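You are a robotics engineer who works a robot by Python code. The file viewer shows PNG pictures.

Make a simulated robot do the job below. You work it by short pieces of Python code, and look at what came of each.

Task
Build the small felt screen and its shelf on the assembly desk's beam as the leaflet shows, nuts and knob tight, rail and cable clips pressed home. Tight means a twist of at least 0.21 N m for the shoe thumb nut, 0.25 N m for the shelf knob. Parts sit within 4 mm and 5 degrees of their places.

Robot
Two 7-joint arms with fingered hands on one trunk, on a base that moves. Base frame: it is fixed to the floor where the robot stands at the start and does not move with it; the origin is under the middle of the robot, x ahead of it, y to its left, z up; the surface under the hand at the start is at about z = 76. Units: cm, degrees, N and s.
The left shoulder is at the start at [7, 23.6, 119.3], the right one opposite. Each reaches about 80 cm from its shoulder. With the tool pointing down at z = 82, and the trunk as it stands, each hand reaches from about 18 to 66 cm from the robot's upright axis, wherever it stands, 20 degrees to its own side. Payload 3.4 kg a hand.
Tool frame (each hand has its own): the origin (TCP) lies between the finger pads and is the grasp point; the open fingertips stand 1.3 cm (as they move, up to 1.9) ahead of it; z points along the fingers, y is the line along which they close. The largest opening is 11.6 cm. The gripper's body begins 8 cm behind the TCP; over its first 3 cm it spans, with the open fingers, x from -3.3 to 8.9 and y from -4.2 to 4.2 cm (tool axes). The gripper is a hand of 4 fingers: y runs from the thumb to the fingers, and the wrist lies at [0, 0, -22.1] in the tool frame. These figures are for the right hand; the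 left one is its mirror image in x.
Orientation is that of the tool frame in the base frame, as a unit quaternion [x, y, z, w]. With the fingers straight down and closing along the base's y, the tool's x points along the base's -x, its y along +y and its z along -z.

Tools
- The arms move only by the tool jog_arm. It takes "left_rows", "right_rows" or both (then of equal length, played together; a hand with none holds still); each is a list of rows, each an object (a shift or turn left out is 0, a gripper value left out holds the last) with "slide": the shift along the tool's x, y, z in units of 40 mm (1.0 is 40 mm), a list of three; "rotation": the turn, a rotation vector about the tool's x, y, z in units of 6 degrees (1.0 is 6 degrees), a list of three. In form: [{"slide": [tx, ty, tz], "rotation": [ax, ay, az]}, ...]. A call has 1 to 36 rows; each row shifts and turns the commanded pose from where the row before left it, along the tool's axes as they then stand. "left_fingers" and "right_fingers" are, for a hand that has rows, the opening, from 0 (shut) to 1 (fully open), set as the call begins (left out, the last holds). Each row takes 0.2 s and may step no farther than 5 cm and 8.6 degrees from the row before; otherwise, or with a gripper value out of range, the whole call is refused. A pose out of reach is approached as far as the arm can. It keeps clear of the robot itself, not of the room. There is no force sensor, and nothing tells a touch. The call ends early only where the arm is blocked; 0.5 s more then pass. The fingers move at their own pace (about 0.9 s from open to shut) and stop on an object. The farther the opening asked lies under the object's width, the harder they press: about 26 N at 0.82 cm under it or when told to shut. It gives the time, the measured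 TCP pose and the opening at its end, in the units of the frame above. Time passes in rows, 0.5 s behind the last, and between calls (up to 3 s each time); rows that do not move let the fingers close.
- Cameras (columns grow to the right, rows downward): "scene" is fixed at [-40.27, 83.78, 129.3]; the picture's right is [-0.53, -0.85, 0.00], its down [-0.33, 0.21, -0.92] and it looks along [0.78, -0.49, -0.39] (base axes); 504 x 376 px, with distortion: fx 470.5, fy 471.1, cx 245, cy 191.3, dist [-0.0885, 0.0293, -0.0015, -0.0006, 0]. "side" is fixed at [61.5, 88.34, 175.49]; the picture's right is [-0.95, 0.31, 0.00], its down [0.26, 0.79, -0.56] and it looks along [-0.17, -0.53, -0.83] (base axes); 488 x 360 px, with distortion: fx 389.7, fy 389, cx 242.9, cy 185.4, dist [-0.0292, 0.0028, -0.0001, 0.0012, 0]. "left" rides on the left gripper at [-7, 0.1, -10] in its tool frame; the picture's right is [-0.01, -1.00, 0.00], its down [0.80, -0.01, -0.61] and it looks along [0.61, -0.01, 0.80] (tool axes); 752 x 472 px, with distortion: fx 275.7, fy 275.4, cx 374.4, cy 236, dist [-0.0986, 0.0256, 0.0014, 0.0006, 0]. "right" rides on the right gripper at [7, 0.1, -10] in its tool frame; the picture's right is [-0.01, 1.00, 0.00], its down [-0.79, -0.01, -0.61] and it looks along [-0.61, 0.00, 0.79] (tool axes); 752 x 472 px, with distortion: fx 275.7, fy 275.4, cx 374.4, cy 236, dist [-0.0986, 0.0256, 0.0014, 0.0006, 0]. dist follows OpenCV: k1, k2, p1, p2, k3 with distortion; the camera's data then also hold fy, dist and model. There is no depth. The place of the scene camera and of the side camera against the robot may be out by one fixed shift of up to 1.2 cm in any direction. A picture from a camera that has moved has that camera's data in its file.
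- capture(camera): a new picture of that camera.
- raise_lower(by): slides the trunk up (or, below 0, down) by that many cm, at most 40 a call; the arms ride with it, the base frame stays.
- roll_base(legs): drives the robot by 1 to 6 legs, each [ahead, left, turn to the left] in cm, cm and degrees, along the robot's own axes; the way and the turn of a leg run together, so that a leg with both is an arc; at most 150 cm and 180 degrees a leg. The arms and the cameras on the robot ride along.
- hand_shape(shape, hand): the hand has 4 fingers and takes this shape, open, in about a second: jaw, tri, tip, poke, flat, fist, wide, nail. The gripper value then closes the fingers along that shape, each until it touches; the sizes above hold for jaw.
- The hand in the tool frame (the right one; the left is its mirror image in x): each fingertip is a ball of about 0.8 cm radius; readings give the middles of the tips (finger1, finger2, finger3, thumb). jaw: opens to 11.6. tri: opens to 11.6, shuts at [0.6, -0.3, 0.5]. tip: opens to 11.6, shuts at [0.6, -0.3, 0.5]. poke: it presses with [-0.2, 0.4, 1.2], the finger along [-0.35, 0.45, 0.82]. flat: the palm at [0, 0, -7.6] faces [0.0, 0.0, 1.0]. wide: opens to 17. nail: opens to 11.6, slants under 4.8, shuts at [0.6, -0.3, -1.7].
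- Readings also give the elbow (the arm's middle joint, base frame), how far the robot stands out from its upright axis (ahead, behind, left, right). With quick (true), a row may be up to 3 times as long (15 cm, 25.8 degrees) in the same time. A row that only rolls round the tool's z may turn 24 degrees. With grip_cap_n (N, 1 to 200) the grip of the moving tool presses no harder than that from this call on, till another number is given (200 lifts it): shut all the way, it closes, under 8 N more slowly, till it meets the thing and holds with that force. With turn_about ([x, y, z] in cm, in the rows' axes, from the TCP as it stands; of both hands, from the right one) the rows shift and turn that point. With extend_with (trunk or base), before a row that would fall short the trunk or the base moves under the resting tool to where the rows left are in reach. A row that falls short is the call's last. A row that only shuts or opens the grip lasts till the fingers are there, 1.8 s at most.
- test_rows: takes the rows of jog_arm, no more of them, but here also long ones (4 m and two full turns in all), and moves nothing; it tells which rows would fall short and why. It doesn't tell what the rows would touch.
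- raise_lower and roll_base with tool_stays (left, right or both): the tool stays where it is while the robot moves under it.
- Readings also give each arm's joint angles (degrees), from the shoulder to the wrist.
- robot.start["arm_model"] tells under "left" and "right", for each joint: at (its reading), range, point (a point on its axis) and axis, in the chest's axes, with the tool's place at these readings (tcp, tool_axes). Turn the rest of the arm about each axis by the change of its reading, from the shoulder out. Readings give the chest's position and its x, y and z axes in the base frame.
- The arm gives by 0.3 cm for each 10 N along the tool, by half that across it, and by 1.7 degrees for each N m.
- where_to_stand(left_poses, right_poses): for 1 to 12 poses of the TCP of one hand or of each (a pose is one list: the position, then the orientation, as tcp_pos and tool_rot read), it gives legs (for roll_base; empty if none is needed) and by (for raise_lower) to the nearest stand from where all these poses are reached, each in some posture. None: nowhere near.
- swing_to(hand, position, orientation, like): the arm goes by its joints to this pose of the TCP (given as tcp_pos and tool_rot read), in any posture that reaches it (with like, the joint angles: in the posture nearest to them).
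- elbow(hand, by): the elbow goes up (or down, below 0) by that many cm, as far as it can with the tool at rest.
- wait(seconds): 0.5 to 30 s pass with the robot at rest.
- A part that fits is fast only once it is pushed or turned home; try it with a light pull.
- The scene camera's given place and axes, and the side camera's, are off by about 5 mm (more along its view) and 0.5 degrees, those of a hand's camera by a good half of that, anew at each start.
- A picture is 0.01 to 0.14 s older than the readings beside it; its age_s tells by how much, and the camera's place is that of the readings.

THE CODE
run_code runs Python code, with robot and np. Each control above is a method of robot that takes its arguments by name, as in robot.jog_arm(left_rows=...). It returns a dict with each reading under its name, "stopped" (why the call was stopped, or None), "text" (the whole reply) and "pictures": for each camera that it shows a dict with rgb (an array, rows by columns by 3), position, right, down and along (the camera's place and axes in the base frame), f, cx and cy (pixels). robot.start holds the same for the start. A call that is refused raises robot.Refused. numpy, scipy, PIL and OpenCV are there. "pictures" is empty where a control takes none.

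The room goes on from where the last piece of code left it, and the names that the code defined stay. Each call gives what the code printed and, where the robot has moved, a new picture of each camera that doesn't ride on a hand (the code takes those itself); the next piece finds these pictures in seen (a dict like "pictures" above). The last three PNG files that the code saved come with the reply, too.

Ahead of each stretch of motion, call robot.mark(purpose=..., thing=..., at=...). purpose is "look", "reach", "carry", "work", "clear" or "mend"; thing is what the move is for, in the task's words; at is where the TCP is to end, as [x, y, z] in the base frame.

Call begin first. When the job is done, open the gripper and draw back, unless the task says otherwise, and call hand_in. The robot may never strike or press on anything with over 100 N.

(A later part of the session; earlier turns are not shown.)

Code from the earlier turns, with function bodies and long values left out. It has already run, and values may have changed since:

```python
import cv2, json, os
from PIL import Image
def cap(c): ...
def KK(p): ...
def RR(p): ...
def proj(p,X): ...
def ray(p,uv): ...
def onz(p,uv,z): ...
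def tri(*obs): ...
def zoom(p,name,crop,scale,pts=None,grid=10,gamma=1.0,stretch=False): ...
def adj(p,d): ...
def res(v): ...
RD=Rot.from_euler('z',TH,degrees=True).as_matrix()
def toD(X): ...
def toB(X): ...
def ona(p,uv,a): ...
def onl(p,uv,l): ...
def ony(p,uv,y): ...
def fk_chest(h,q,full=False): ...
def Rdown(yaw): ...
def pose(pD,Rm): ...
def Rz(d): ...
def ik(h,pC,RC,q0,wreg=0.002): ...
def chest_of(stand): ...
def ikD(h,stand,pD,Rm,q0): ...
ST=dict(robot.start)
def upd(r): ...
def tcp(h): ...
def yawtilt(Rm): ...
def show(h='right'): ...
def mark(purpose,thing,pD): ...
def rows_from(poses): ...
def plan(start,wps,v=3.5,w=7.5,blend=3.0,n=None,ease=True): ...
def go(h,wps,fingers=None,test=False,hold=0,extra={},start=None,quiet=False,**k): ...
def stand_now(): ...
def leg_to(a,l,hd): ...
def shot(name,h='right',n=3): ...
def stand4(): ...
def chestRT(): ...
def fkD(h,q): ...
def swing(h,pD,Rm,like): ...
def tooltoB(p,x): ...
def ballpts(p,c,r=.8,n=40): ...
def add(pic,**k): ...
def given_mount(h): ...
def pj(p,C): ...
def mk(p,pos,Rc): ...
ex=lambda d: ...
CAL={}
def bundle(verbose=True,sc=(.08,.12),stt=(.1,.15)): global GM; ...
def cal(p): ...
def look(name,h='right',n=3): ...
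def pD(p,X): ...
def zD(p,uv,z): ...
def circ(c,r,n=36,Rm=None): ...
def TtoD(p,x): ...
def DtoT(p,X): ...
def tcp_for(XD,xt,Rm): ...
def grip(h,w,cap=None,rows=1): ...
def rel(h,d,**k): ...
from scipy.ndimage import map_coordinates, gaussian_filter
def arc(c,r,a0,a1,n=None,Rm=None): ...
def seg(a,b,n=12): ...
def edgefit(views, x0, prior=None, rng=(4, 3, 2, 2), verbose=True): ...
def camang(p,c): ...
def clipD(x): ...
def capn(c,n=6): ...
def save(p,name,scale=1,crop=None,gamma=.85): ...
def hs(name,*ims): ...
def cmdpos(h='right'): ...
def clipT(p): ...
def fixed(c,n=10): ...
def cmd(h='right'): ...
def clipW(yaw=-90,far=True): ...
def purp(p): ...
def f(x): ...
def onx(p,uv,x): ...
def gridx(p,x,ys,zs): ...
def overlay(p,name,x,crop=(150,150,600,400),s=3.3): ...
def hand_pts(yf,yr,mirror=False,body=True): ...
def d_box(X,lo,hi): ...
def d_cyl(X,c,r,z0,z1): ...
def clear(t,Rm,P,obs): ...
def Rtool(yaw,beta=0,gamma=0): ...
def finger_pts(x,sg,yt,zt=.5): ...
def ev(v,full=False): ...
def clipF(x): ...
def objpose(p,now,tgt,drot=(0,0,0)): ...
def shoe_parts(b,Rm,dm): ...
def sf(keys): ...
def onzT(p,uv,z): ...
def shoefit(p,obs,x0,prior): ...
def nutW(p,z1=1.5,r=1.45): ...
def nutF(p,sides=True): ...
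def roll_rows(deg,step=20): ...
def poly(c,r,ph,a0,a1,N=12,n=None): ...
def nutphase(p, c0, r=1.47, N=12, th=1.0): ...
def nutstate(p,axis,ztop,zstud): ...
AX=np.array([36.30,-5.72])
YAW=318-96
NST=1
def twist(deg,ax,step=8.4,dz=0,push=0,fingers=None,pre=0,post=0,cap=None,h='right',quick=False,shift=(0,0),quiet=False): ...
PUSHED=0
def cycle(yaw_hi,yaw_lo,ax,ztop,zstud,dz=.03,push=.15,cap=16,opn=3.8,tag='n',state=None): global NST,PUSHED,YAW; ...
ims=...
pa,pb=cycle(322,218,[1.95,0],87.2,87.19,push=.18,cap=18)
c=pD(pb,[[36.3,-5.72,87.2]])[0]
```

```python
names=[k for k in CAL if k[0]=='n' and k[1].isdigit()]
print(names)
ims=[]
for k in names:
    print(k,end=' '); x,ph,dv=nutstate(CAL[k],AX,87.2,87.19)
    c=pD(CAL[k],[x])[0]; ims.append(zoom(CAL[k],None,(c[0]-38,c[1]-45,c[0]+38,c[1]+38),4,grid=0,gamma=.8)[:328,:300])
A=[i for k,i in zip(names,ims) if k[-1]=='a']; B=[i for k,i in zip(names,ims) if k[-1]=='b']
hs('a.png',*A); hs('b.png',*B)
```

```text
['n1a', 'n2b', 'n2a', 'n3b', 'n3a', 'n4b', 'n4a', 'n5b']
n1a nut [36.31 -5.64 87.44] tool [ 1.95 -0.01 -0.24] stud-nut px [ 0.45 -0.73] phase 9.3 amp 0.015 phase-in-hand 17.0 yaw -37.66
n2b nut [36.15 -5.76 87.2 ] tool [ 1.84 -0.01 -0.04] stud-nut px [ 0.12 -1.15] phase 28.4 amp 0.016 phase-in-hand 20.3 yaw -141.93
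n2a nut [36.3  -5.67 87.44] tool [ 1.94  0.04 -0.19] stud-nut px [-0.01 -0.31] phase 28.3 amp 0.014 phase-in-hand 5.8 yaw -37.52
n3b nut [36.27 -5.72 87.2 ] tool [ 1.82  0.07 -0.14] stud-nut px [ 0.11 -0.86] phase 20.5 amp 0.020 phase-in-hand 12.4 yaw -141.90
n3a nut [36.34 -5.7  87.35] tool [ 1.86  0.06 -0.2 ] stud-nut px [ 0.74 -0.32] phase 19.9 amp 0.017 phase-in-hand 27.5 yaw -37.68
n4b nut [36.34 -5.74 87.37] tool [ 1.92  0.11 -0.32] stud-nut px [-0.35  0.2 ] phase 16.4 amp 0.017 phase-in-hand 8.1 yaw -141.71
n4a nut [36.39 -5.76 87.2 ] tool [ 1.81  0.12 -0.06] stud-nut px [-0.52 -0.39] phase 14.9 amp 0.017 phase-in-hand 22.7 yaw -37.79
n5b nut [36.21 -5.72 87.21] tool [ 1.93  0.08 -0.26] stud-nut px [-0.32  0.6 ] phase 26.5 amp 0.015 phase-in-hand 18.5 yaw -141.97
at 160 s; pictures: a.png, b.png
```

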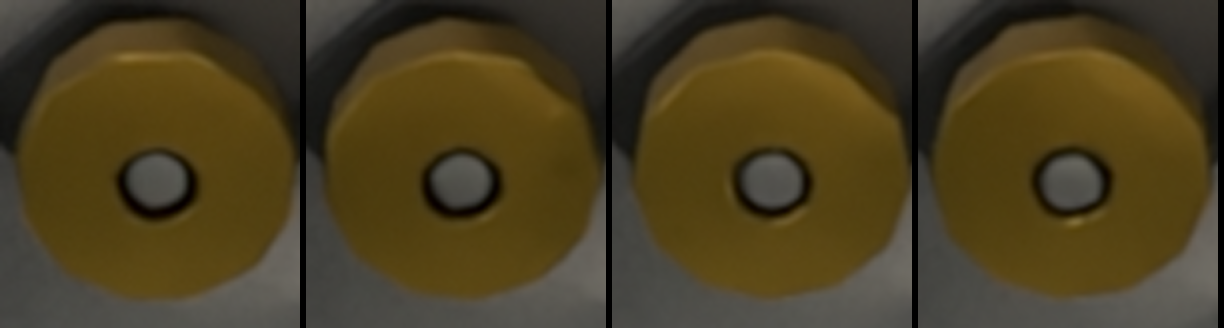

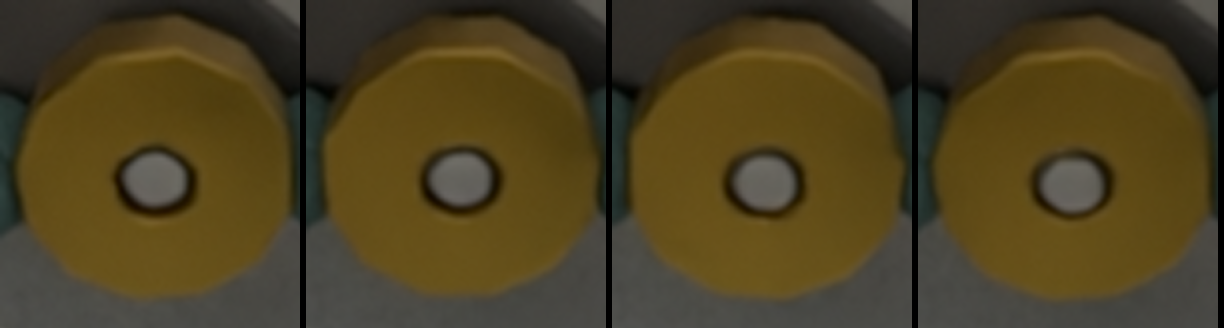

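```python
def rect(p,c,R=1.6,N=280):
    g=np.linspace(R,-R,N); A_,L_=np.meshgrid(g,g,indexing='ij')
    P=np.c_[c[0]+A_.ravel(),c[1]+L_.ravel(),np.full(N*N,c[2])]
    uv=pD(p,P); im=p['rgb'].astype(float)
    return np.stack([map_coordinates(im[...,k],[uv[:,1],uv[:,0]],order=3) for k in range(3)],-1).reshape(N,N,3), np.hypot(A_,L_)
import io,contextlib
def quiet(f,*a,**k):
    with contextlib.redirect_stdout(io.StringIO()): return f(*a,**k)
def nuttex(p,ax,zt,zs):
    x,ph,dv=quiet(nutstate,p,ax,zt,zs); im,r=rect(p,x); g=im[...,0]+im[...,1]; m=((r>.55)&(r<1.3)).astype(float)
    lo=gaussian_filter(g*m,22)/(gaussian_filter(m,22)+1e-6); hi=gaussian_filter(g*m,5)/(gaussian_filter(m,5)+1e-6)
    d=np.clip(128+(hi/lo-1)*2200,0,255)*m+(1-m)*np.clip(g*.7,0,255)
    return np.repeat(d[...,None],3,2).astype(np.uint8)
T_={k:nuttex(CAL[k],AX,87.2,87.19) for k in names}
im=np.vstack([np.hstack([T_[k] for k in names if k[-1]=='a']),np.hstack([T_[k] for k in names if k[-1]=='b'])])
Image.fromarray(im).save('a.png')
```

```text
at 160 s; pictures: a.png
```

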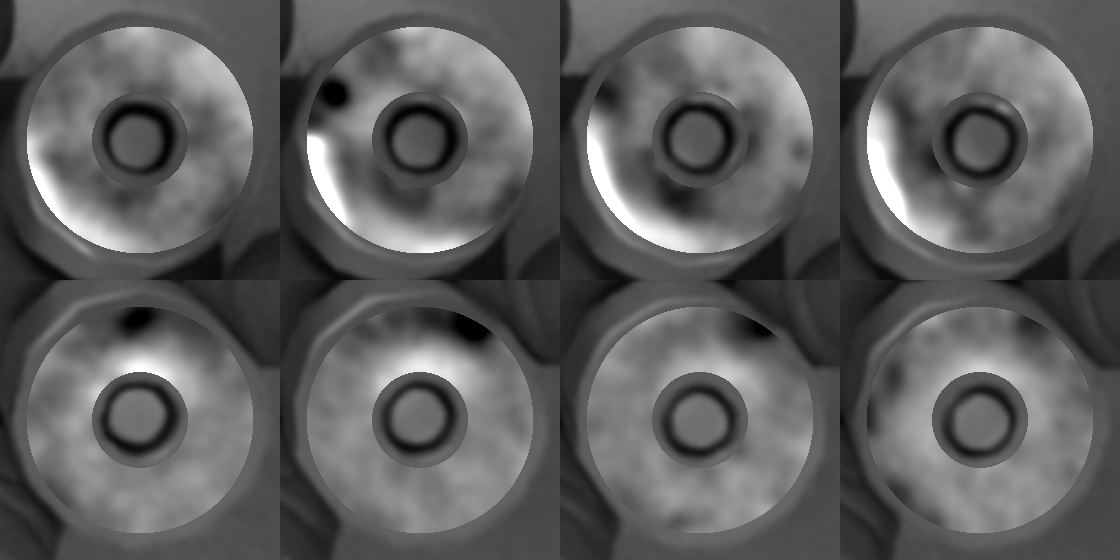

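```python
def cent(p,ax,zt):
    c=pD(p,[[ax[0],ax[1],zt]])[0]; x0,y0=int(c[0])-48,int(c[1])-52
    im=cv2.resize(p['rgb'][y0:y0+100,x0:x0+96].astype(np.float32),None,fx=6,fy=6,interpolation=cv2.INTER_CUBIC)
    ye=(im[...,0]-im[...,2]); 
    from scipy.ndimage import label,binary_fill_holes,center_of_mass
    m=ye>.5*np.percentile(ye[ye>20],30); L,n=label(m); k=np.argmax(np.bincount(L.ravel())[1:])+1; m=L==k; f=binary_fill_holes(m); hole=f&~m
    b=im[...,2]*hole; s=b>.6*np.percentile(im[...,2][hole],85)
    cn=np.array(center_of_mass(f))[::-1]/6; ch=np.array(center_of_mass(hole))[::-1]/6; cs=np.array(center_of_mass(s))[::-1]/6
    return cs-cn,cs-ch,np.sqrt(f.sum()/np.pi)/6,np.sqrt(s.sum()/np.pi)/6,np.sqrt(hole.sum()/np.pi)/6
for k in names: print(k,cent(CAL[k],AX,87.2))
p=CAL['n4a']; print(pD(p,[[36.3,-5.72,87.2],[36.3,-5.72,87.1]]))
```

```text
n1a (array([0.39, 4.05]), array([ 0.08, -1.19]), np.float64(34.980259722529546), np.float64(6.599651715013606), np.float64(9.21797460012265))
n2b (array([-0.31,  4.3 ]), array([ 0.02, -0.44]), np.float64(34.84527314928195), np.float64(6.846895112519693), np.float64(8.912191567966806))
n2a (array([0.19, 4.35]), array([ 0.12, -0.95]), np.float64(34.74273469709578), np.float64(6.530289641918272), np.float64(9.123972664269887))
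n3b (array([-0.23,  4.65]), array([-0.01, -0.12]), np.float64(34.834360248147824), np.float64(6.771580871039762), np.float64(8.744938544990221))
n3a (array([0.48, 4.77]), array([ 0.22, -0.46]), np.float64(34.80693601253404), np.float64(6.772886487724225), np.float64(9.03290839975946))
n4b (array([-0.1 ,  5.03]), array([0.19, 0.27]), np.float64(34.74235294865525), np.float64(6.890662137202934), np.float64(8.74645505216281))
n4a (array([0.14, 5.18]), array([0.  , 0.04]), np.float64(34.99276957376521), np.float64(6.765049007967555), np.float64(9.037801368213058))
n5b (array([-0.68,  5.26]), array([-0.04,  0.54]), np.float64(34.75850996449446), np.float64(6.930326474894301), np.float64(8.757568080679007))
[[373.91 189.68]
 [373.91 188.59]]
at 160 s; pictures: none, as the robot has not moved
```

```python
mark('work','thumb nut (right shoe)',[34.4,-5.7,87.0])
twist(-(322-YAW),[1.95,0],step=15,quick=True,fingers=3.8,pre=2,cap=200,dz=-PUSHED,quiet=True); YAW=322
pa=look('n5a',n=4); nutstate(pa,AX,87.15,87.19); print(cent(pa,AX,87.2))
r=twist(44,[1.95,0],dz=.012,push=.18,fingers=1.8,pre=3,cap=18,post=0,quiet=True); YAW=278; PUSHED=.18
print('lag right after',(yawtilt(tcp('right')[1])[2]-YAW+180)%360-180)
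pb=look('n5m',n=4); nutstate(pb,AX,87.15,87.19); print(cent(pb,AX,87.2)); print((yawtilt(pb['tool'][1])[2]-YAW+180)%360-180, ST['right_fingertips'])
c=pD(pb,[[36.3,-5.72,87.2]])[0]
hs('n.png',zoom(pa,None,(c[0]-50,c[1]-50,c[0]+50,c[1]+60),6,grid=0,gamma=.8),zoom(pb,None,(c[0]-50,c[1]-50,c[0]+50,c[1]+60),6,grid=0,gamma=.8))
```

```text
nut [36.43 -5.73 87.16] tool [ 1.86 -0.01 -0.03] stud-nut px [-0.16 -0.1 ] phase 27.3 amp 0.015 phase-in-hand 5.1 yaw -37.78
(array([0.31, 5.44]), array([0.35, 0.32]), np.float64(35.01992204186708), np.float64(6.77484444097767), np.float64(8.838469960025433))
lag right after 0.15022366507912466
nut [36.24 -5.65 87.35] tool [ 1.93  0.05 -0.35] stud-nut px [0.01 0.88] phase 16.3 amp 0.015 phase-in-hand 8.1 yaw -81.81
(array([0.01, 5.61]), array([0.24, 0.4 ]), np.float64(34.87558293153935), np.float64(6.964053987198381), np.float64(8.656015852062147))
0.19241834241677225 [[1.93, 1.97, 0.54], [-1.78, 0.79, 0.12], [-1.94, -0.52, 0.02], [1.81, -1.9, 0.4]]
at 167 s; pictures: scene, side, n.png
```

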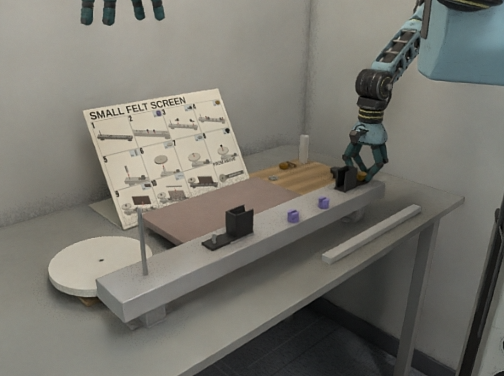

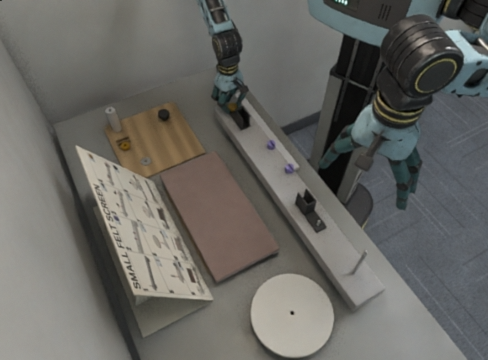

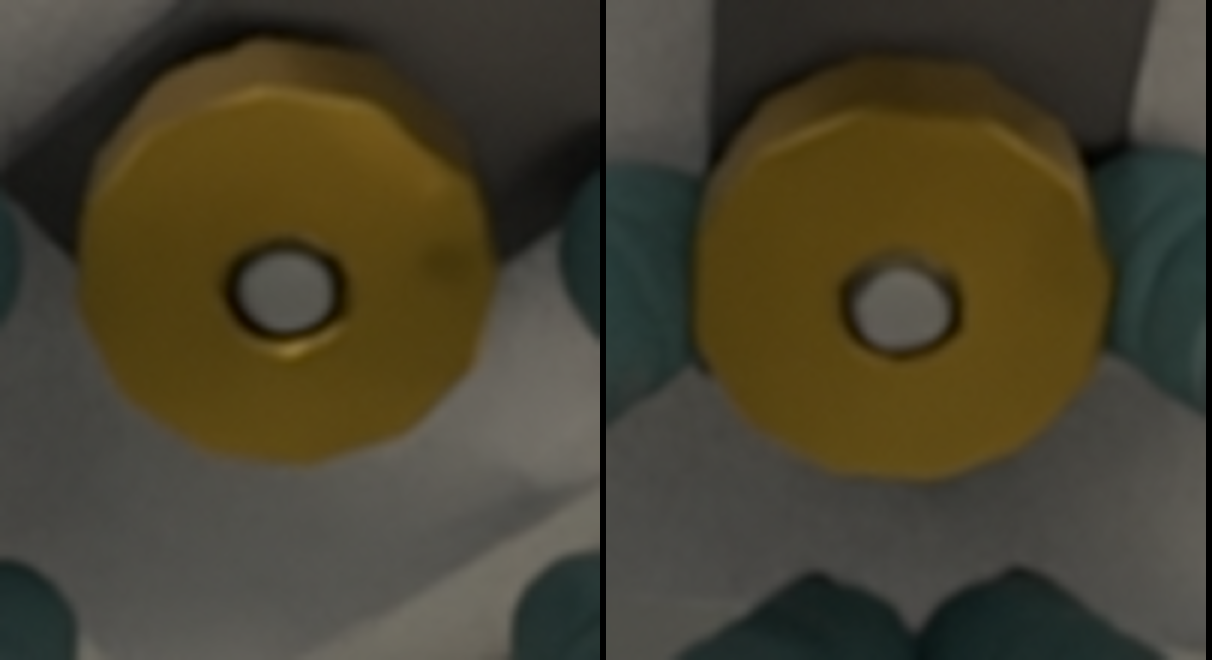

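```python
def lag(h='right'): return (yawtilt(tcp(h)[1])[2]-YAW+180)%360-180
LOG=[]
def meas(name,ax,zt,h='right'):
    p=look(name,h,n=4); x,ph,dv=quiet(nutstate,p,ax,zt,87.19); c=cent(p,ax,87.2)
    print(name,'phase %.1f'%ph,'inhand %.1f'%((ph-yawtilt(p['tool'][1])[2])%30),'cent %.2f %.2f'%(c[0][1],c[1][1]),'tool',DtoT(p,x)); return p,ph,c
def stroke(yhi,ylo,ax,zt,tag,push=.18,dz=.033,cap=18):
    global YAW,NST,PUSHED
    twist(-(yhi-YAW),ax,step=15,quick=True,fingers=3.8,pre=2,cap=200,dz=-PUSHED,quiet=True); YAW=yhi
    pa,pha,ca=meas('%s%da'%(tag,NST),AX,zt)
    twist(yhi-ylo,ax,dz=dz,push=push,fingers=1.8,pre=3,cap=cap,post=0,quiet=True); YAW=ylo; NST+=1; PUSHED=push; l0=lag(); ft=ST['right_fingertips']
    pb,phb,cb=meas('%s%db'%(tag,NST),AX,zt)
    slip=((phb-pha)+(yhi-ylo)+8)%30-8
    print('  t',ST['time_s'],'z %.2f'%tcp('right')[0][2],'lag %.2f %.2f'%(l0,lag()),'slip mod30 %.1f'%slip,ft); return pa,pb,l0,slip
twist(60,[1.95,0],dz=.02,quiet=True); YAW=218; NST=6; print('lag',lag()); meas('n6b',AX,87.12)
for i in range(2):
    pa,pb,l0,slip=stroke(322,218,[1.95,0],87.08,'n')
    if l0>.55: break
c=pD(pb,[[36.3,-5.72,87.2]])[0]
hs('n.png',zoom(pa,None,(c[0]-50,c[1]-50,c[0]+50,c[1]+60),6,grid=0,gamma=.8),zoom(pb,None,(c[0]-50,c[1]-50,c[0]+50,c[1]+60),6,grid=0,gamma=.8))
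```

```text
lag 0.6721274597732645
n6b phase 27.2 inhand 18.6 cent 5.70 0.80 tool [ 1.27 -0.   -0.15]
n6a phase 28.6 inhand 6.4 cent 5.76 0.43 tool [ 2.   -0.01 -0.22]
n7b phase 29.0 inhand 20.7 cent 6.41 0.92 tool [ 2.41  0.2  -0.37]
  t 177.2 z 86.87 lag 0.31 0.31 slip mod30 14.4 [[1.83, 2.12, 0.43], [-1.85, 0.77, 0.22], [-1.92, -0.78, 0.03], [1.69, -1.78, 0.43]]
n7a phase 29.0 inhand 6.8 cent 6.24 0.79 tool [ 1.93  0.02 -0.18]
n8b phase 21.3 inhand 13.3 cent 6.46 1.22 tool [ 2.45  0.12 -0.36]
  t 185.2 z 86.79 lag -0.05 -0.05 slip mod30 6.2 [[1.9, 1.97, 0.6], [-1.94, 0.76, -0.03], [-1.95, -0.73, 0.06], [1.64, -1.74, 0.42]]
at 185 s; pictures: scene, side, n.png
```

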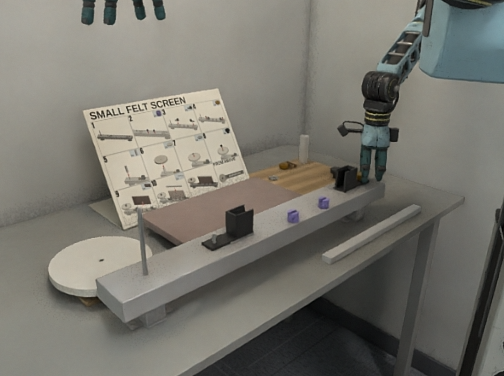

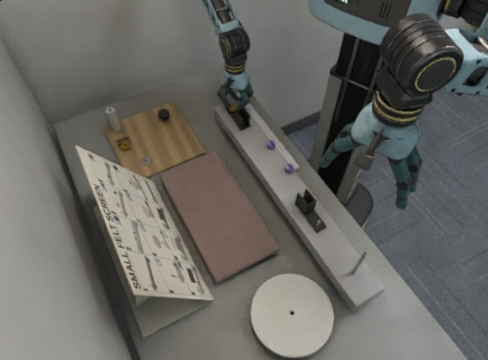

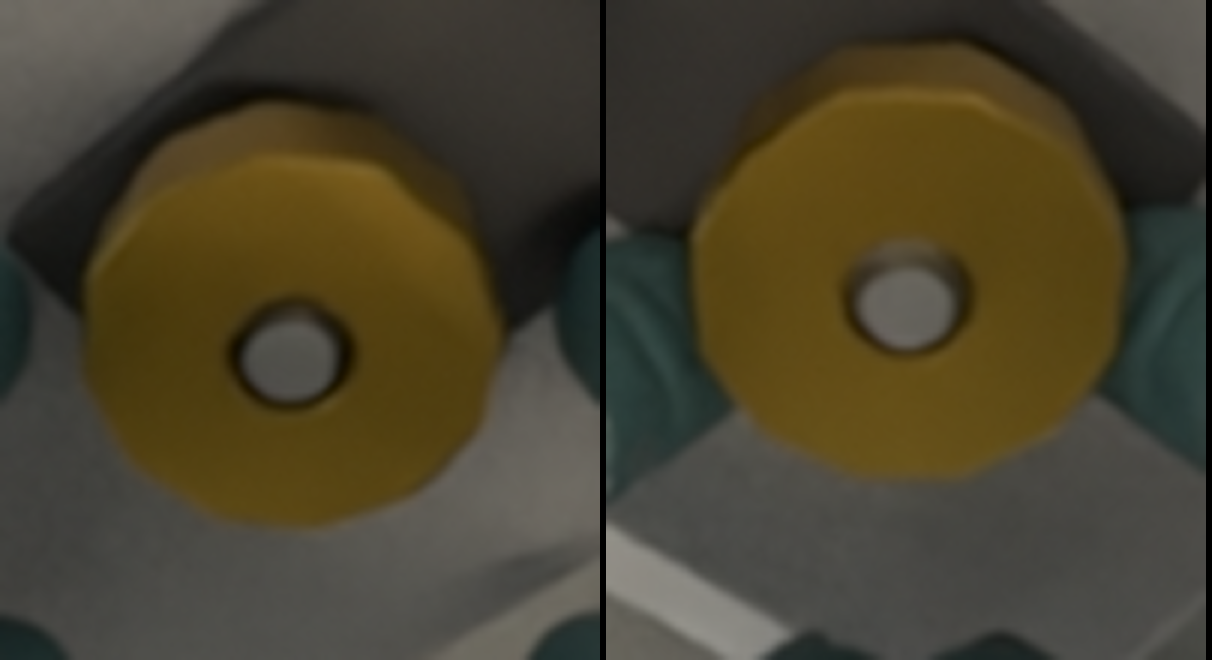

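```python
for k in ['n4a','n5b','n5a','n5m','n6b','n6a','n7b','n7a','n8b']:
    p=CAL[k]; t,Rm=p['tool']; print(k,t,yawtilt(Rm),'axis pt',t+Rm@[1.95,0,0],'stud in tool',DtoT(p,[36.3,-5.72,87.19]),'px',pD(p,[[36.3,-5.72,87.19]])[0])
c=cmd('right'); print(c[0],yawtilt(c[1]),c[0]+c[1]@[1.95,0,0]); show('right'); print(ST['text'][:600])
hs('n.png',*[zoom(CAL[k],None,(310,120,440,270),3,grid=0,gamma=.8,pts=pD(CAL[k],[[36.3,-5.72,87.19]])) for k in ['n5b','n6b','n7b','n8b']])
```

```text
n4a [37.74 -6.96 87.13] [ -0.17   0.41 -37.79] axis pt [36.   -6.08 87.14] stud in tool [ 1.9   0.1  -0.05] px [373.91 189.57]
n5b [34.64 -6.84 86.94] [  -0.34    0.19 -141.97] axis pt [35.91 -5.37 86.95] stud in tool [ 2.    0.14 -0.24] px [374.92 189.56]
n5a [37.91 -6.86 87.11] [ -0.15   0.24 -37.78] axis pt [36.17 -5.98 87.12] stud in tool [ 1.97 -0.08 -0.07] px [369.5 188.4]
n5m [36.46 -7.57 87.  ] [  0.14  -0.06 -81.81] axis pt [35.82 -5.73 87.  ] stud in tool [ 1.85  0.1  -0.19] px [374.04 192.21]
n6b [35.26 -6.54 86.97] [  -0.      0.25 -141.39] axis pt [36.53 -5.05 86.97] stud in tool [ 1.32  0.01 -0.22] px [371.94 203.49]
n6a [37.83 -6.86 87.17] [ -0.18   0.33 -37.83] axis pt [36.09 -5.97 87.18] stud in tool [ 1.91 -0.04 -0.01] px [370.56 189.06]
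n7b [34.35 -7.02 86.89] [  -0.44   -0.44 -141.67] axis pt [35.62 -5.54 86.88] stud in tool [ 2.34  0.19 -0.31] px [375.97 182.98]
n7a [37.9 -6.9 86.9] [ -0.21   0.28 -37.82] axis pt [36.16 -6.02 86.91] stud in tool [ 1.99 -0.05 -0.28] px [370.36 190.33]
n8b [34.33 -7.07 86.83] [  -0.41   -0.29 -142.07] axis pt [35.61 -5.6  86.82] stud in tool [ 2.38  0.15 -0.37] px [374.95 182.67]
Traceback (most recent call last):
  File "code88", line 3, in <module>
    c=cmd('right'); print(c[0],yawtilt(c[1]),c[0]+c[1]@[1.95,0,0]); show('right'); print(ST['text'][:600])
                               ~~~~~~~^^^^^^
  File "code12", line 11, in yawtilt
    M=RD.T@Rm@np.diag([-1.,1,-1]); return Rot.from_matrix(M).as_euler('xyz',degrees=True)
      ~~~~^~~
ValueError: matmul: Input operand 1 does not have enough dimensions (has 0, gufunc core with signature (n?,k),(k,m?)->(n?,m?) requires 1)
at 185 s; pictures: scene, side
```

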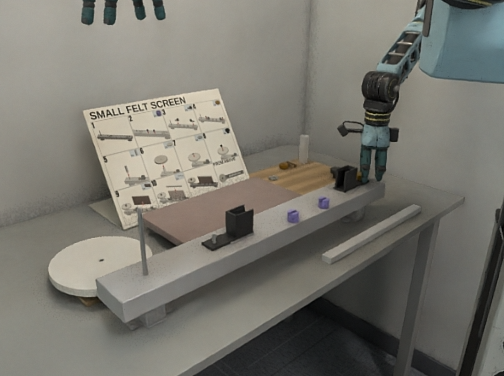

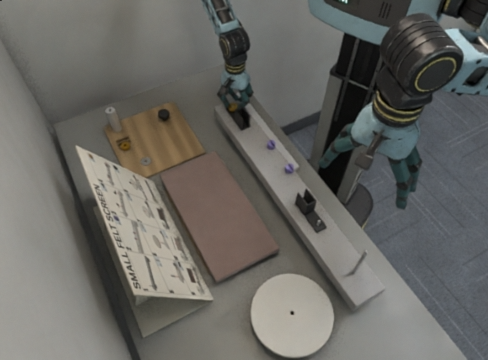

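```python
c=cmd('right'); t,Rm=tcp('right'); print('cmd',c,'meas',t,'defl tool',(RD.T@Rm).T@(t-c)); print('cmd axis',c+RD.T@Rdown(YAW)@[1.95,0,0])
print(ST['text'][:900])
hs('n.png',*[zoom(CAL[k],None,(300,120,450,270),3,grid=0,gamma=.7,pts=pD(CAL[k],[[36.3,-5.72,87.19]])) for k in ['n5b','n6b','n7b','n8b']])
```

```text
cmd [34.82 -6.82 86.84] meas [34.39 -7.09 86.79] defl tool [-0.51 -0.06  0.05]
cmd axis [36.36 -5.62 86.84]
time_s: 185.2
left_tcp_pos: [31.81, 59.52, 125.73]
left_tool_rot: [-0.314, 0.949, 0.0, -0.001]
left_width: 11.58
left_shape: jaw
left_fingertips: [[-1.93, 6.64, 0.48], [1.91, 6.56, 0.44], [1.95, -6.62, 0.51], [-1.9, -6.6, 0.51]]
left_joint angles: [101.2, 36.3, -80.6, 75.1, -85.1, 107.7, -49.7]
left_elbow: [2.57, 58.81, 138.4]
right_tcp_pos: [35.11, -0.41, 86.79]
right_tool_rot: [0.91, 0.414, -0.004, -0.003]
right_width: 2.02
right_shape: tri
right_fingertips: [[1.9, 1.97, 0.6], [-1.94, 0.76, -0.03], [-1.95, -0.73, 0.06], [1.64, -1.74, 0.42]]
right_joint angles: [25.7, 83.1, -85.6, 132.5, -142.3, 55.8, -36.3]
right_elbow: [39.0, -24.3, 127.82]
right joints allow a turn about the tool's z of: [210.0, -140.0]
trunk travel left (down, up): [-84.0, 10.0]
robot x, y, heading: [1.09, 10.44, 36.7]
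stands out: [63.6, 26.3, 44.4, 57.0]
chest position: [0.88, 10.59, 133.42]
chest axes: [[0.8031, 0
at 185 s; pictures: scene, side, n.png
```

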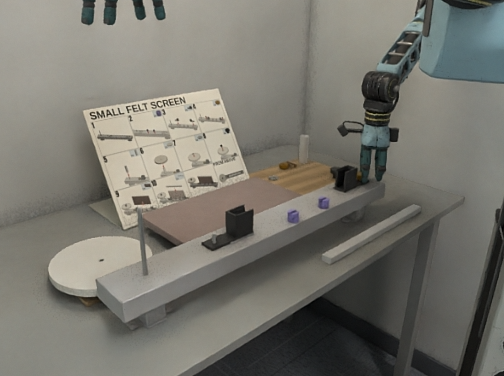

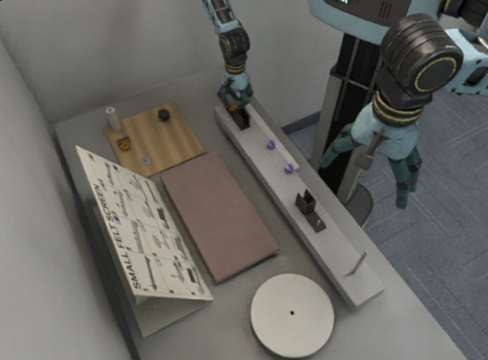

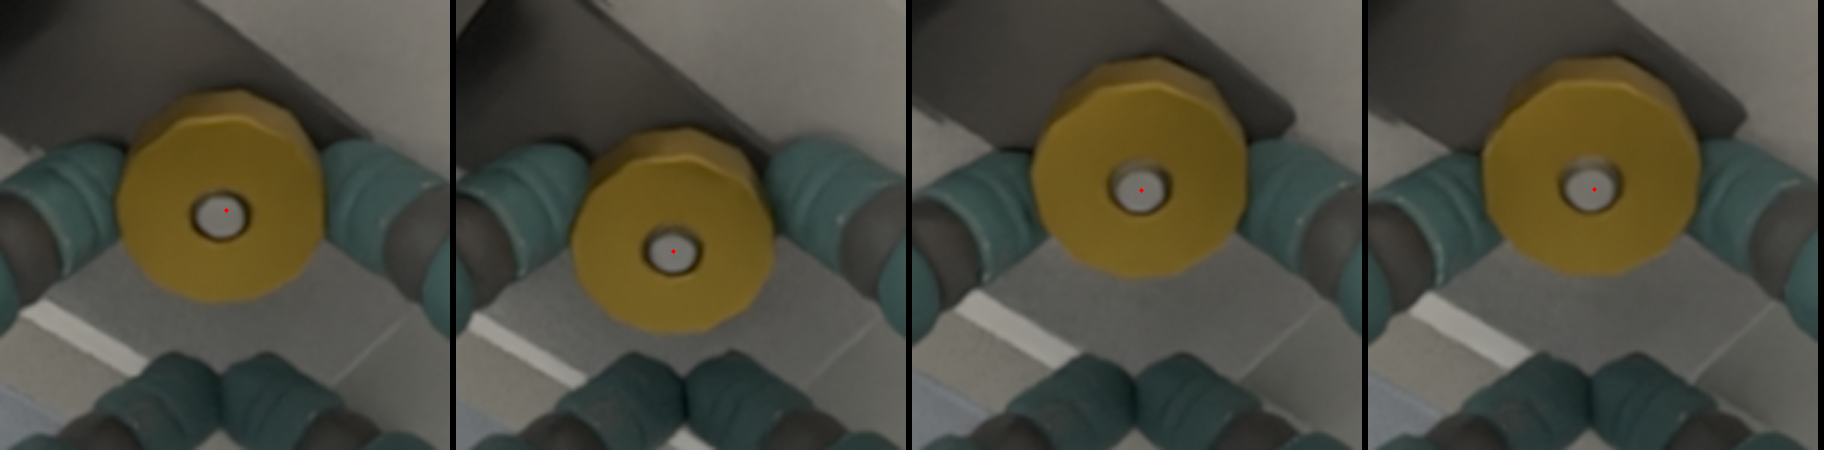

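```python
def meas(name,ax,zt,h='right'):
    p=look(name,h,n=3); x,ph,dv=quiet(nutstate,p,ax,zt,87.19); c=cent(p,ax,87.2)
    print(name,'phase %.1f'%ph,'cent %.2f %.2f'%(c[0][1],c[1][1]),'stud in tool',DtoT(p,[ax[0],ax[1],87.19])); return p,ph,c
mark('work','thumb nut (right shoe)',[34.8,-6.85,86.95])
for i in range(3):
    pa,pb,l0,slip=stroke(322,218,[1.95,0],87.02-.03*i,'n',push=0,cap=18)
    if l0>.7: break
hs('n.png',*[zoom(p,None,(310,120,440,260),4,grid=0,gamma=.7) for p in (pa,pb)])
```

```text
n8a phase 22.2 cent 5.96 0.09 stud in tool [ 1.89  0.09 -0.38]
n9b phase 21.5 cent 6.62 0.57 stud in tool [ 2.22  0.28 -0.32]
  t 192.8 z 86.90 lag 0.06 0.06 slip mod30 13.3 [[1.87, 2.21, 0.4], [-1.9, 0.58, 0.08], [-1.89, -0.91, 0.11], [1.82, -1.83, 0.37]]
n9a phase 22.0 cent 5.73 -0.21 stud in tool [ 1.98  0.04 -0.21]
n10b phase 9.4 cent 5.44 0.18 stud in tool [ 1.94  0.2  -0.23]
  t 200.4 z 86.97 lag 0.16 0.16 slip mod30 1.3 [[2.02, 2.15, 0.43], [-1.87, 0.76, 0.07], [-1.87, -0.85, 0.12], [1.81, -1.78, 0.53]]
n10a phase 11.0 cent 5.37 -0.22 stud in tool [ 1.9   0.01 -0.21]
n11b phase 27.1 cent 5.46 0.34 stud in tool [ 1.91  0.09 -0.25]
  t 208.1 z 86.97 lag -0.46 -0.46 slip mod30 0.1 [[1.91, 1.9, 0.38], [-1.91, 0.58, 0.02], [-1.88, -0.62, 0.03], [1.87, -1.9, 0.31]]
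at 208 s; pictures: scene, side, n.png
```

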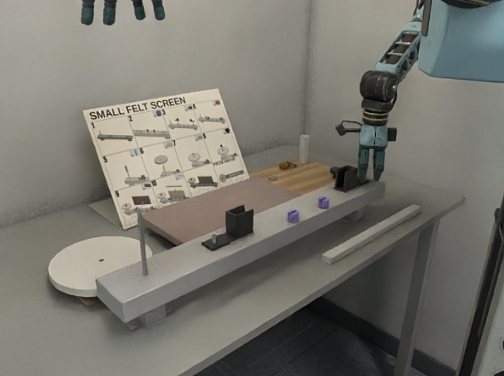

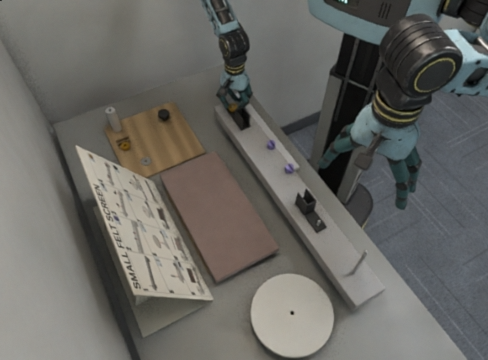

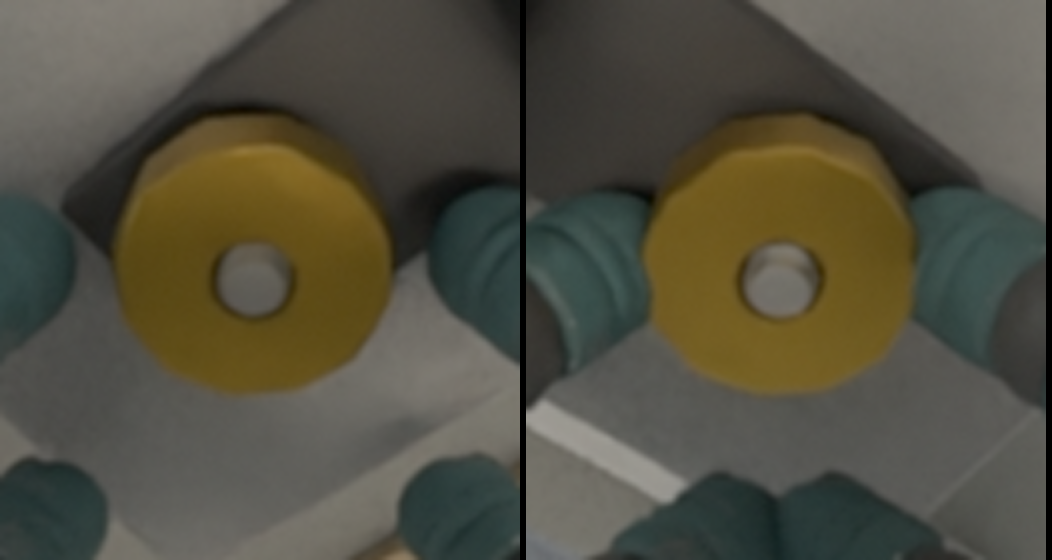

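```python
def prot(p,ax,zt=87.0):
    c=pD(p,[[ax[0],ax[1],zt]])[0]; x0,y0=int(c[0])-48,int(c[1])-52
    im=cv2.resize(p['rgb'][y0:y0+100,x0:x0+96].astype(np.float32),None,fx=6,fy=6,interpolation=cv2.INTER_CUBIC)
    ye=(im[...,0]-im[...,2])
    from scipy.ndimage import label,binary_fill_holes,center_of_mass
    m=ye>.5*np.percentile(ye[ye>20],30); L,n=label(m); k=np.argmax(np.bincount(L.ravel())[1:])+1; m=L==k; f=binary_fill_holes(m); hole=f&~m
    cn=center_of_mass(f); ch=center_of_mass(hole); j=int(ch[1]); pr=im[:,j-12:j+13,2].mean(1); i0=int(ch[0]); hi=pr[i0-6:i0+12].mean(); lo=pr[i0+30:i0+80].min()
    i=i0
    while pr[i]>(hi+lo)/2: i+=1
    return (i-cn[0])/6
for k in [k for k in CAL if k[0]=='n' and k[1].isdigit()]: print(k,'%.2f'%prot(CAL[k],AX),end='; ')
print()
def meas(name,ax,zt,h='right'):
    p=look(name,h,n=3); x,ph,dv=quiet(nutstate,p,ax,zt,87.19); c=prot(p,ax)
    print(name,'phase %.1f'%ph,'prot %.2f'%c,'stud in tool',DtoT(p,[ax[0],ax[1],87.19])); return p,ph,c
for i in range(3):
    pa,pb,l0,slip=stroke(322,218,[1.95,0],86.92-.03*i,'n',push=0,dz=.015,cap=18)
    if l0>.6 or abs(slip)>6: break
hs('n.png',*[zoom(p,None,(310,120,440,260),4,grid=0,gamma=.7) for p in (pa,pb)])
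```

```text
n1a 10.63; n2b 11.00; n2a 10.78; n3b 11.26; n3a 11.28; n4b 11.70; n4a 11.70; n5b 11.84; n5a 11.89; n5m 12.20; n6b 11.84; n6a 12.31; n7b 13.11; n7a 13.08; n8b 13.42; n8a 13.17; n9b 13.16; n9a 13.43; n10b 13.83; n10a 13.91; n11b 14.27; 
n11a phase 26.7 prot 14.39 stud in tool [ 1.93 -0.1  -0.36]
n12b phase 0.0 prot 14.42 stud in tool [ 2.27  0.31 -0.29]
  t 216.3 z 86.90 lag 0.57 0.57 slip mod30 17.4 [[1.86, 2.16, 0.42], [-1.92, 0.61, 0.09], [-1.89, -0.97, 0.04], [1.65, -1.86, 0.47]]
at 216 s; pictures: scene, side, n.png
```

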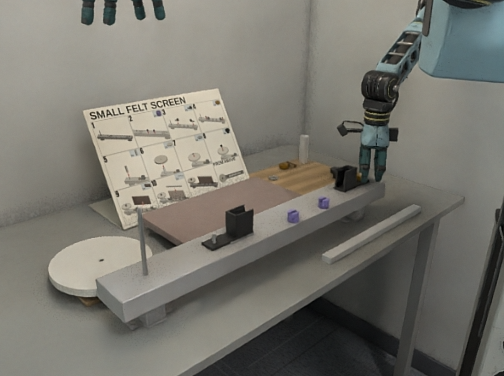

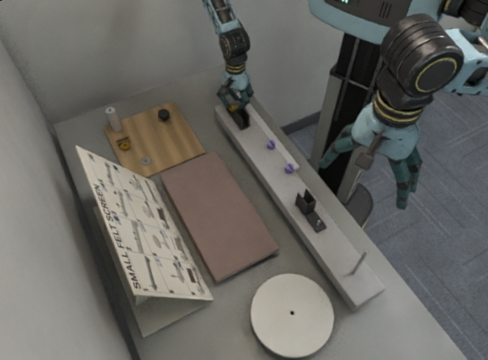

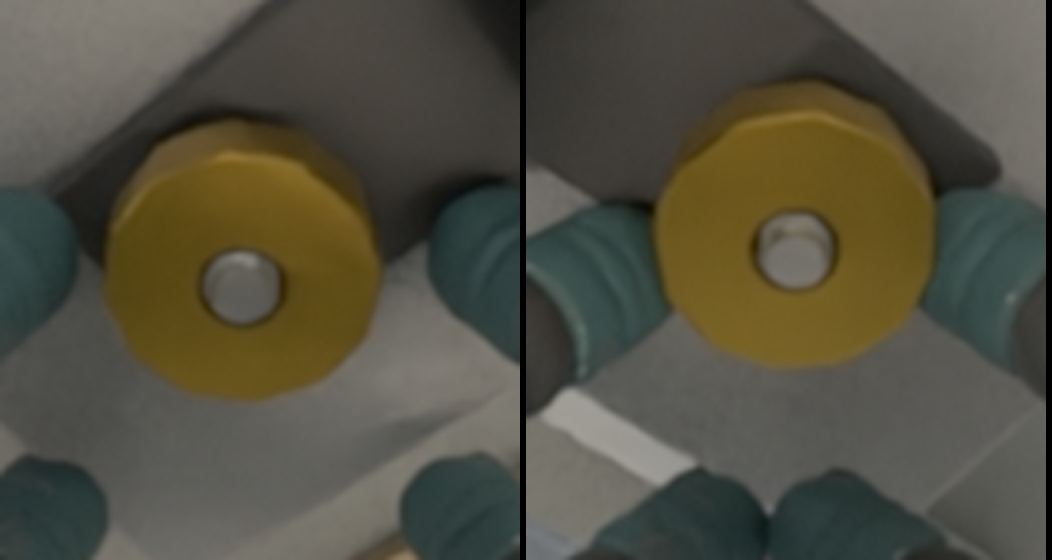

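```python
print(cmd('right'))
PUSHED=.17
for i in range(3):
    pa,pb,l0,slip=stroke(322,220,[1.95,0],86.88-.03*i,'n',push=0,dz=.0,cap=18)
    if l0>.6 or abs(slip)>6: break
hs('n.png',*[zoom(p,None,(310,120,440,260),4,grid=0,gamma=.7) for p in (pa,pb)])
```

```text
[34.8  -6.83 86.9 ]
n12a phase 29.0 prot 14.24 stud in tool [ 1.79  0.05 -0.05]
n13b phase 22.3 prot 14.33 stud in tool [ 1.9   0.16 -0.1 ]
  t 223.7 z 87.12 lag -0.05 -0.05 slip mod30 5.3 [[1.92, 2.0, 0.4], [-1.93, 0.7, 0.07], [-1.88, -0.75, 0.03], [1.9, -1.88, 0.43]]
n13a phase 22.8 prot 14.63 stud in tool [ 1.89  0.03 -0.13]
n14b phase 19.9 prot 15.19 stud in tool [ 1.87 -0.03 -0.26]
  t 231.2 z 87.05 lag 0.21 0.21 slip mod30 9.1 [[1.9, 1.89, 0.44], [-1.9, 0.67, 0.04], [-1.95, -0.46, 0.06], [1.86, -2.05, 0.46]]
at 231 s; pictures: scene, side, n.png
```

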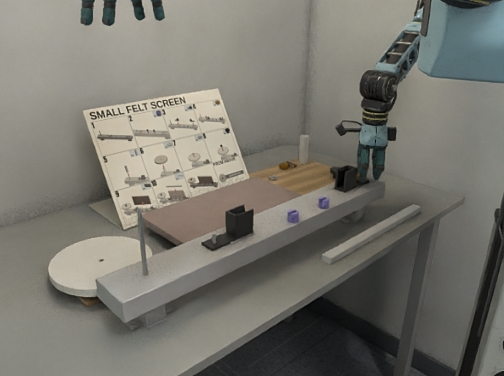

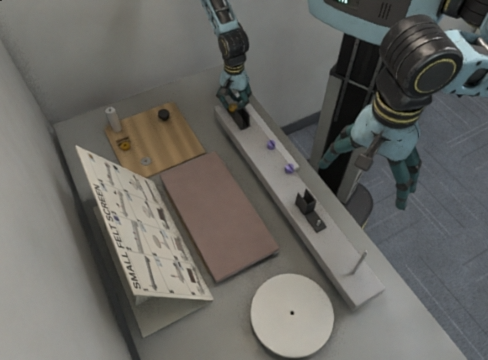

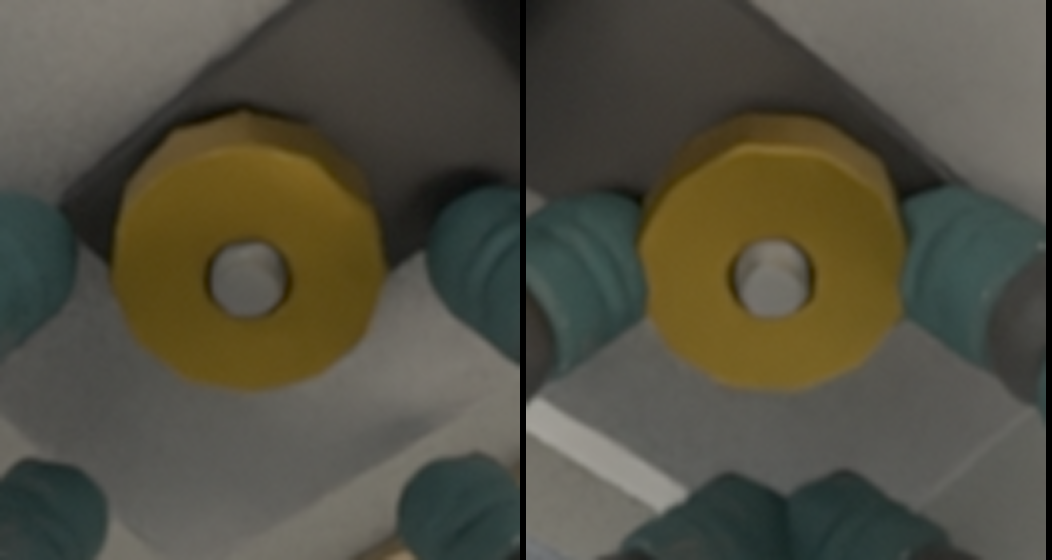

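```python
for i in range(3):
    pa,pb,l0,slip=stroke(322,220,[1.95,0],86.8-.03*i,'n',push=0,dz=.0,cap=18)
    if l0>.5 or abs(slip)>10: break
hs('n.png',*[zoom(p,None,(310,120,440,260),4,grid=0,gamma=.7) for p in (pa,pb)])
```

```text
n14a phase 19.2 prot 14.93 stud in tool [ 1.84  0.15 -0.15]
n15b phase 4.8 prot 15.29 stud in tool [ 1.82  0.   -0.11]
  t 239.1 z 87.02 lag -0.05 -0.05 slip mod30 -2.4 [[1.93, 1.79, 0.41], [-1.9, 0.7, 0.07], [-1.85, -0.6, 0.06], [1.84, -2.03, 0.41]]
n15a phase 6.1 prot 14.85 stud in tool [ 1.99  0.03 -0.1 ]
n16b phase 18.7 prot 15.08 stud in tool [ 2.14 -0.04 -0.13]
  t 247.1 z 87.09 lag -0.05 -0.05 slip mod30 -5.4 [[1.92, 1.94, 0.39], [-1.9, 0.7, 0.02], [-1.85, -0.67, 0.01], [1.84, -1.98, 0.36]]
n16a phase 18.8 prot 15.35 stud in tool [ 2.04 -0.07 -0.13]
n17b phase 12.4 prot 15.91 stud in tool [ 2.33  0.04 -0.18]
  t 254.8 z 87.05 lag 0.21 0.21 slip mod30 5.6 [[1.92, 1.98, 0.39], [-1.88, 0.82, 0.0], [-2.0, -0.6, -0.02], [1.7, -1.9, 0.36]]
at 255 s; pictures: scene, side, n.png
```

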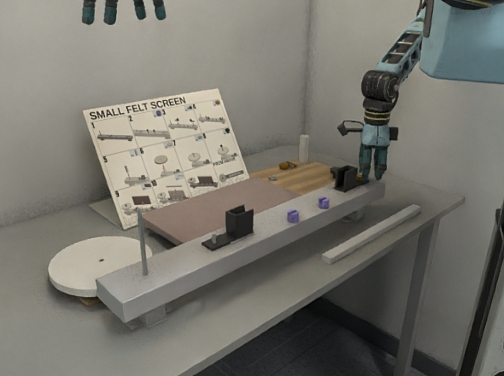

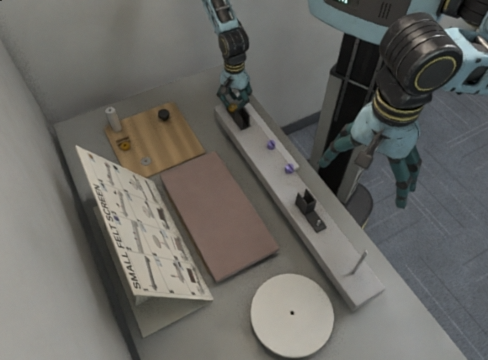

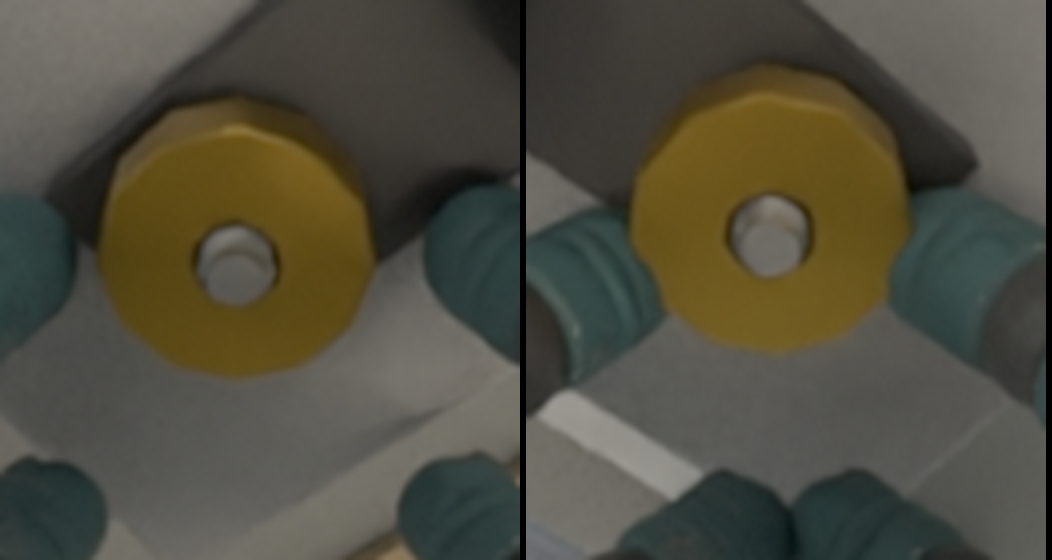

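```python
print(cmd('right'),cmd('right')+RD.T@Rdown(YAW)@[1.95,0,0])
for i in range(2):
    pa,pb,l0,slip=stroke(322,220,[1.95,0],86.78-.03*i,'n',push=0,dz=.0,cap=18)
    if l0>.5 or abs(slip)>8: break
hs('n.png',*[zoom(p,None,(310,120,440,260),4,grid=0,gamma=.7) for p in (pa,pb)])
```

```text
[35.06 -6.9  87.08] [36.55 -5.65 87.08]
n17a phase 10.8 prot 15.30 stud in tool [ 2.02 -0.17 -0.27]
n18b phase 12.0 prot 15.62 stud in tool [ 2.09  0.04 -0.08]
  t 262.8 z 87.11 lag 0.11 0.11 slip mod30 13.2 [[1.83, 1.94, 0.49], [-1.92, 0.96, 0.15], [-1.93, -1.02, 0.15], [1.79, -2.04, 0.56]]
at 263 s; pictures: scene, side, n.png
```

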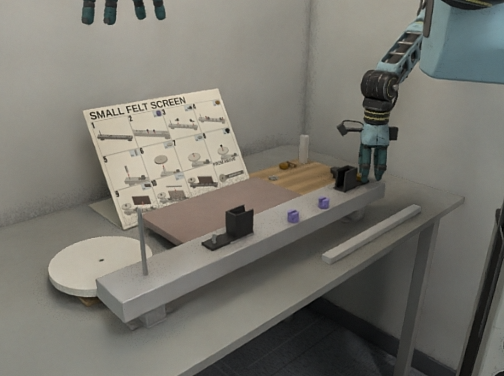

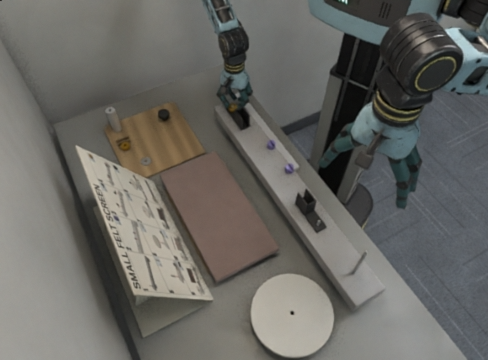

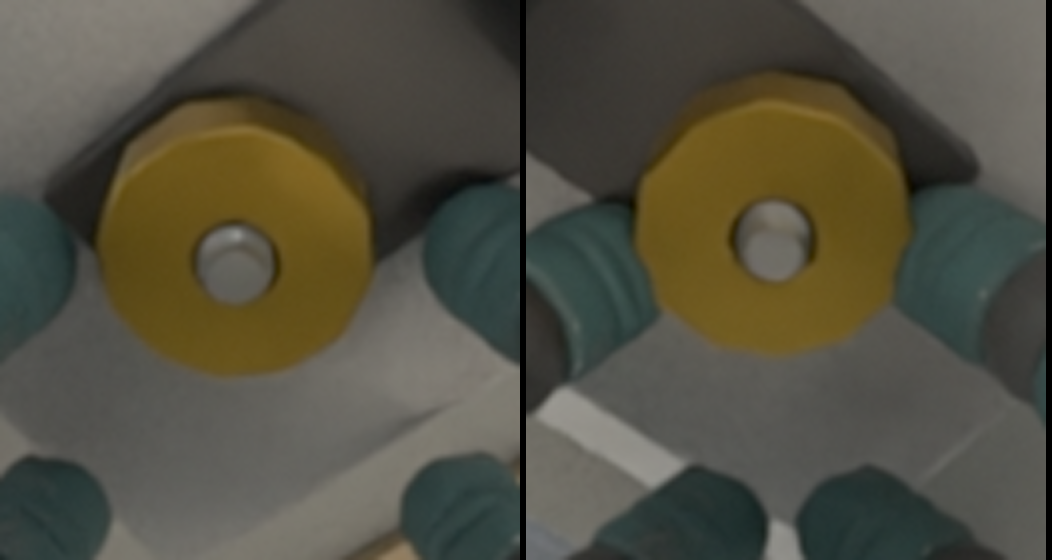

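```python
def axshift(h,ax,AXW):
    Rm=RD.T@Rdown(YAW); e=np.r_[AXW,0]-(cmd(h)+Rm@[ax[0],ax[1],0]); e[2]=0; return (Rm.T@e)[:2]
sh=axshift('right',[1.92,0],[36.32,-5.69]); print(sh)
twist(-(300-YAW),[1.92,0],step=15,quick=True,fingers=3.8,pre=2,cap=200,dz=.04,shift=sh,quiet=True); YAW=300
pa,pha,_=meas('n18a',AX,86.78)
twist(15,[1.92,0],fingers=1.8,pre=4,cap=20,post=0,quiet=True); YAW=285; print('lag',lag(),ST['right_fingertips'],ST['right_width'])
pb,phb,_=meas('n18m',AX,86.78); print('lag',lag(),cmd('right'),tcp('right')[0])
hs('n.png',*[zoom(p,None,(310,120,440,260),4,grid=0,gamma=.7) for p in (pa,pb)])
```

```text
[-0.27 -0.16]
n18a phase 12.7 prot 14.81 stud in tool [ 1.91  0.24 -0.14]
lag 0.11227093670913746 [[1.89, 2.05, 0.44], [-1.84, 0.62, 0.12], [-1.86, -0.68, 0.08], [1.85, -1.93, 0.38]] 2.04
n18m phase 7.3 prot 14.74 stud in tool [ 1.99  0.13 -0.27]
lag 0.11227093670913746 [36.76 -7.63 86.98] [36.76 -7.68 86.89]
at 269 s; pictures: scene, side, n.png
```

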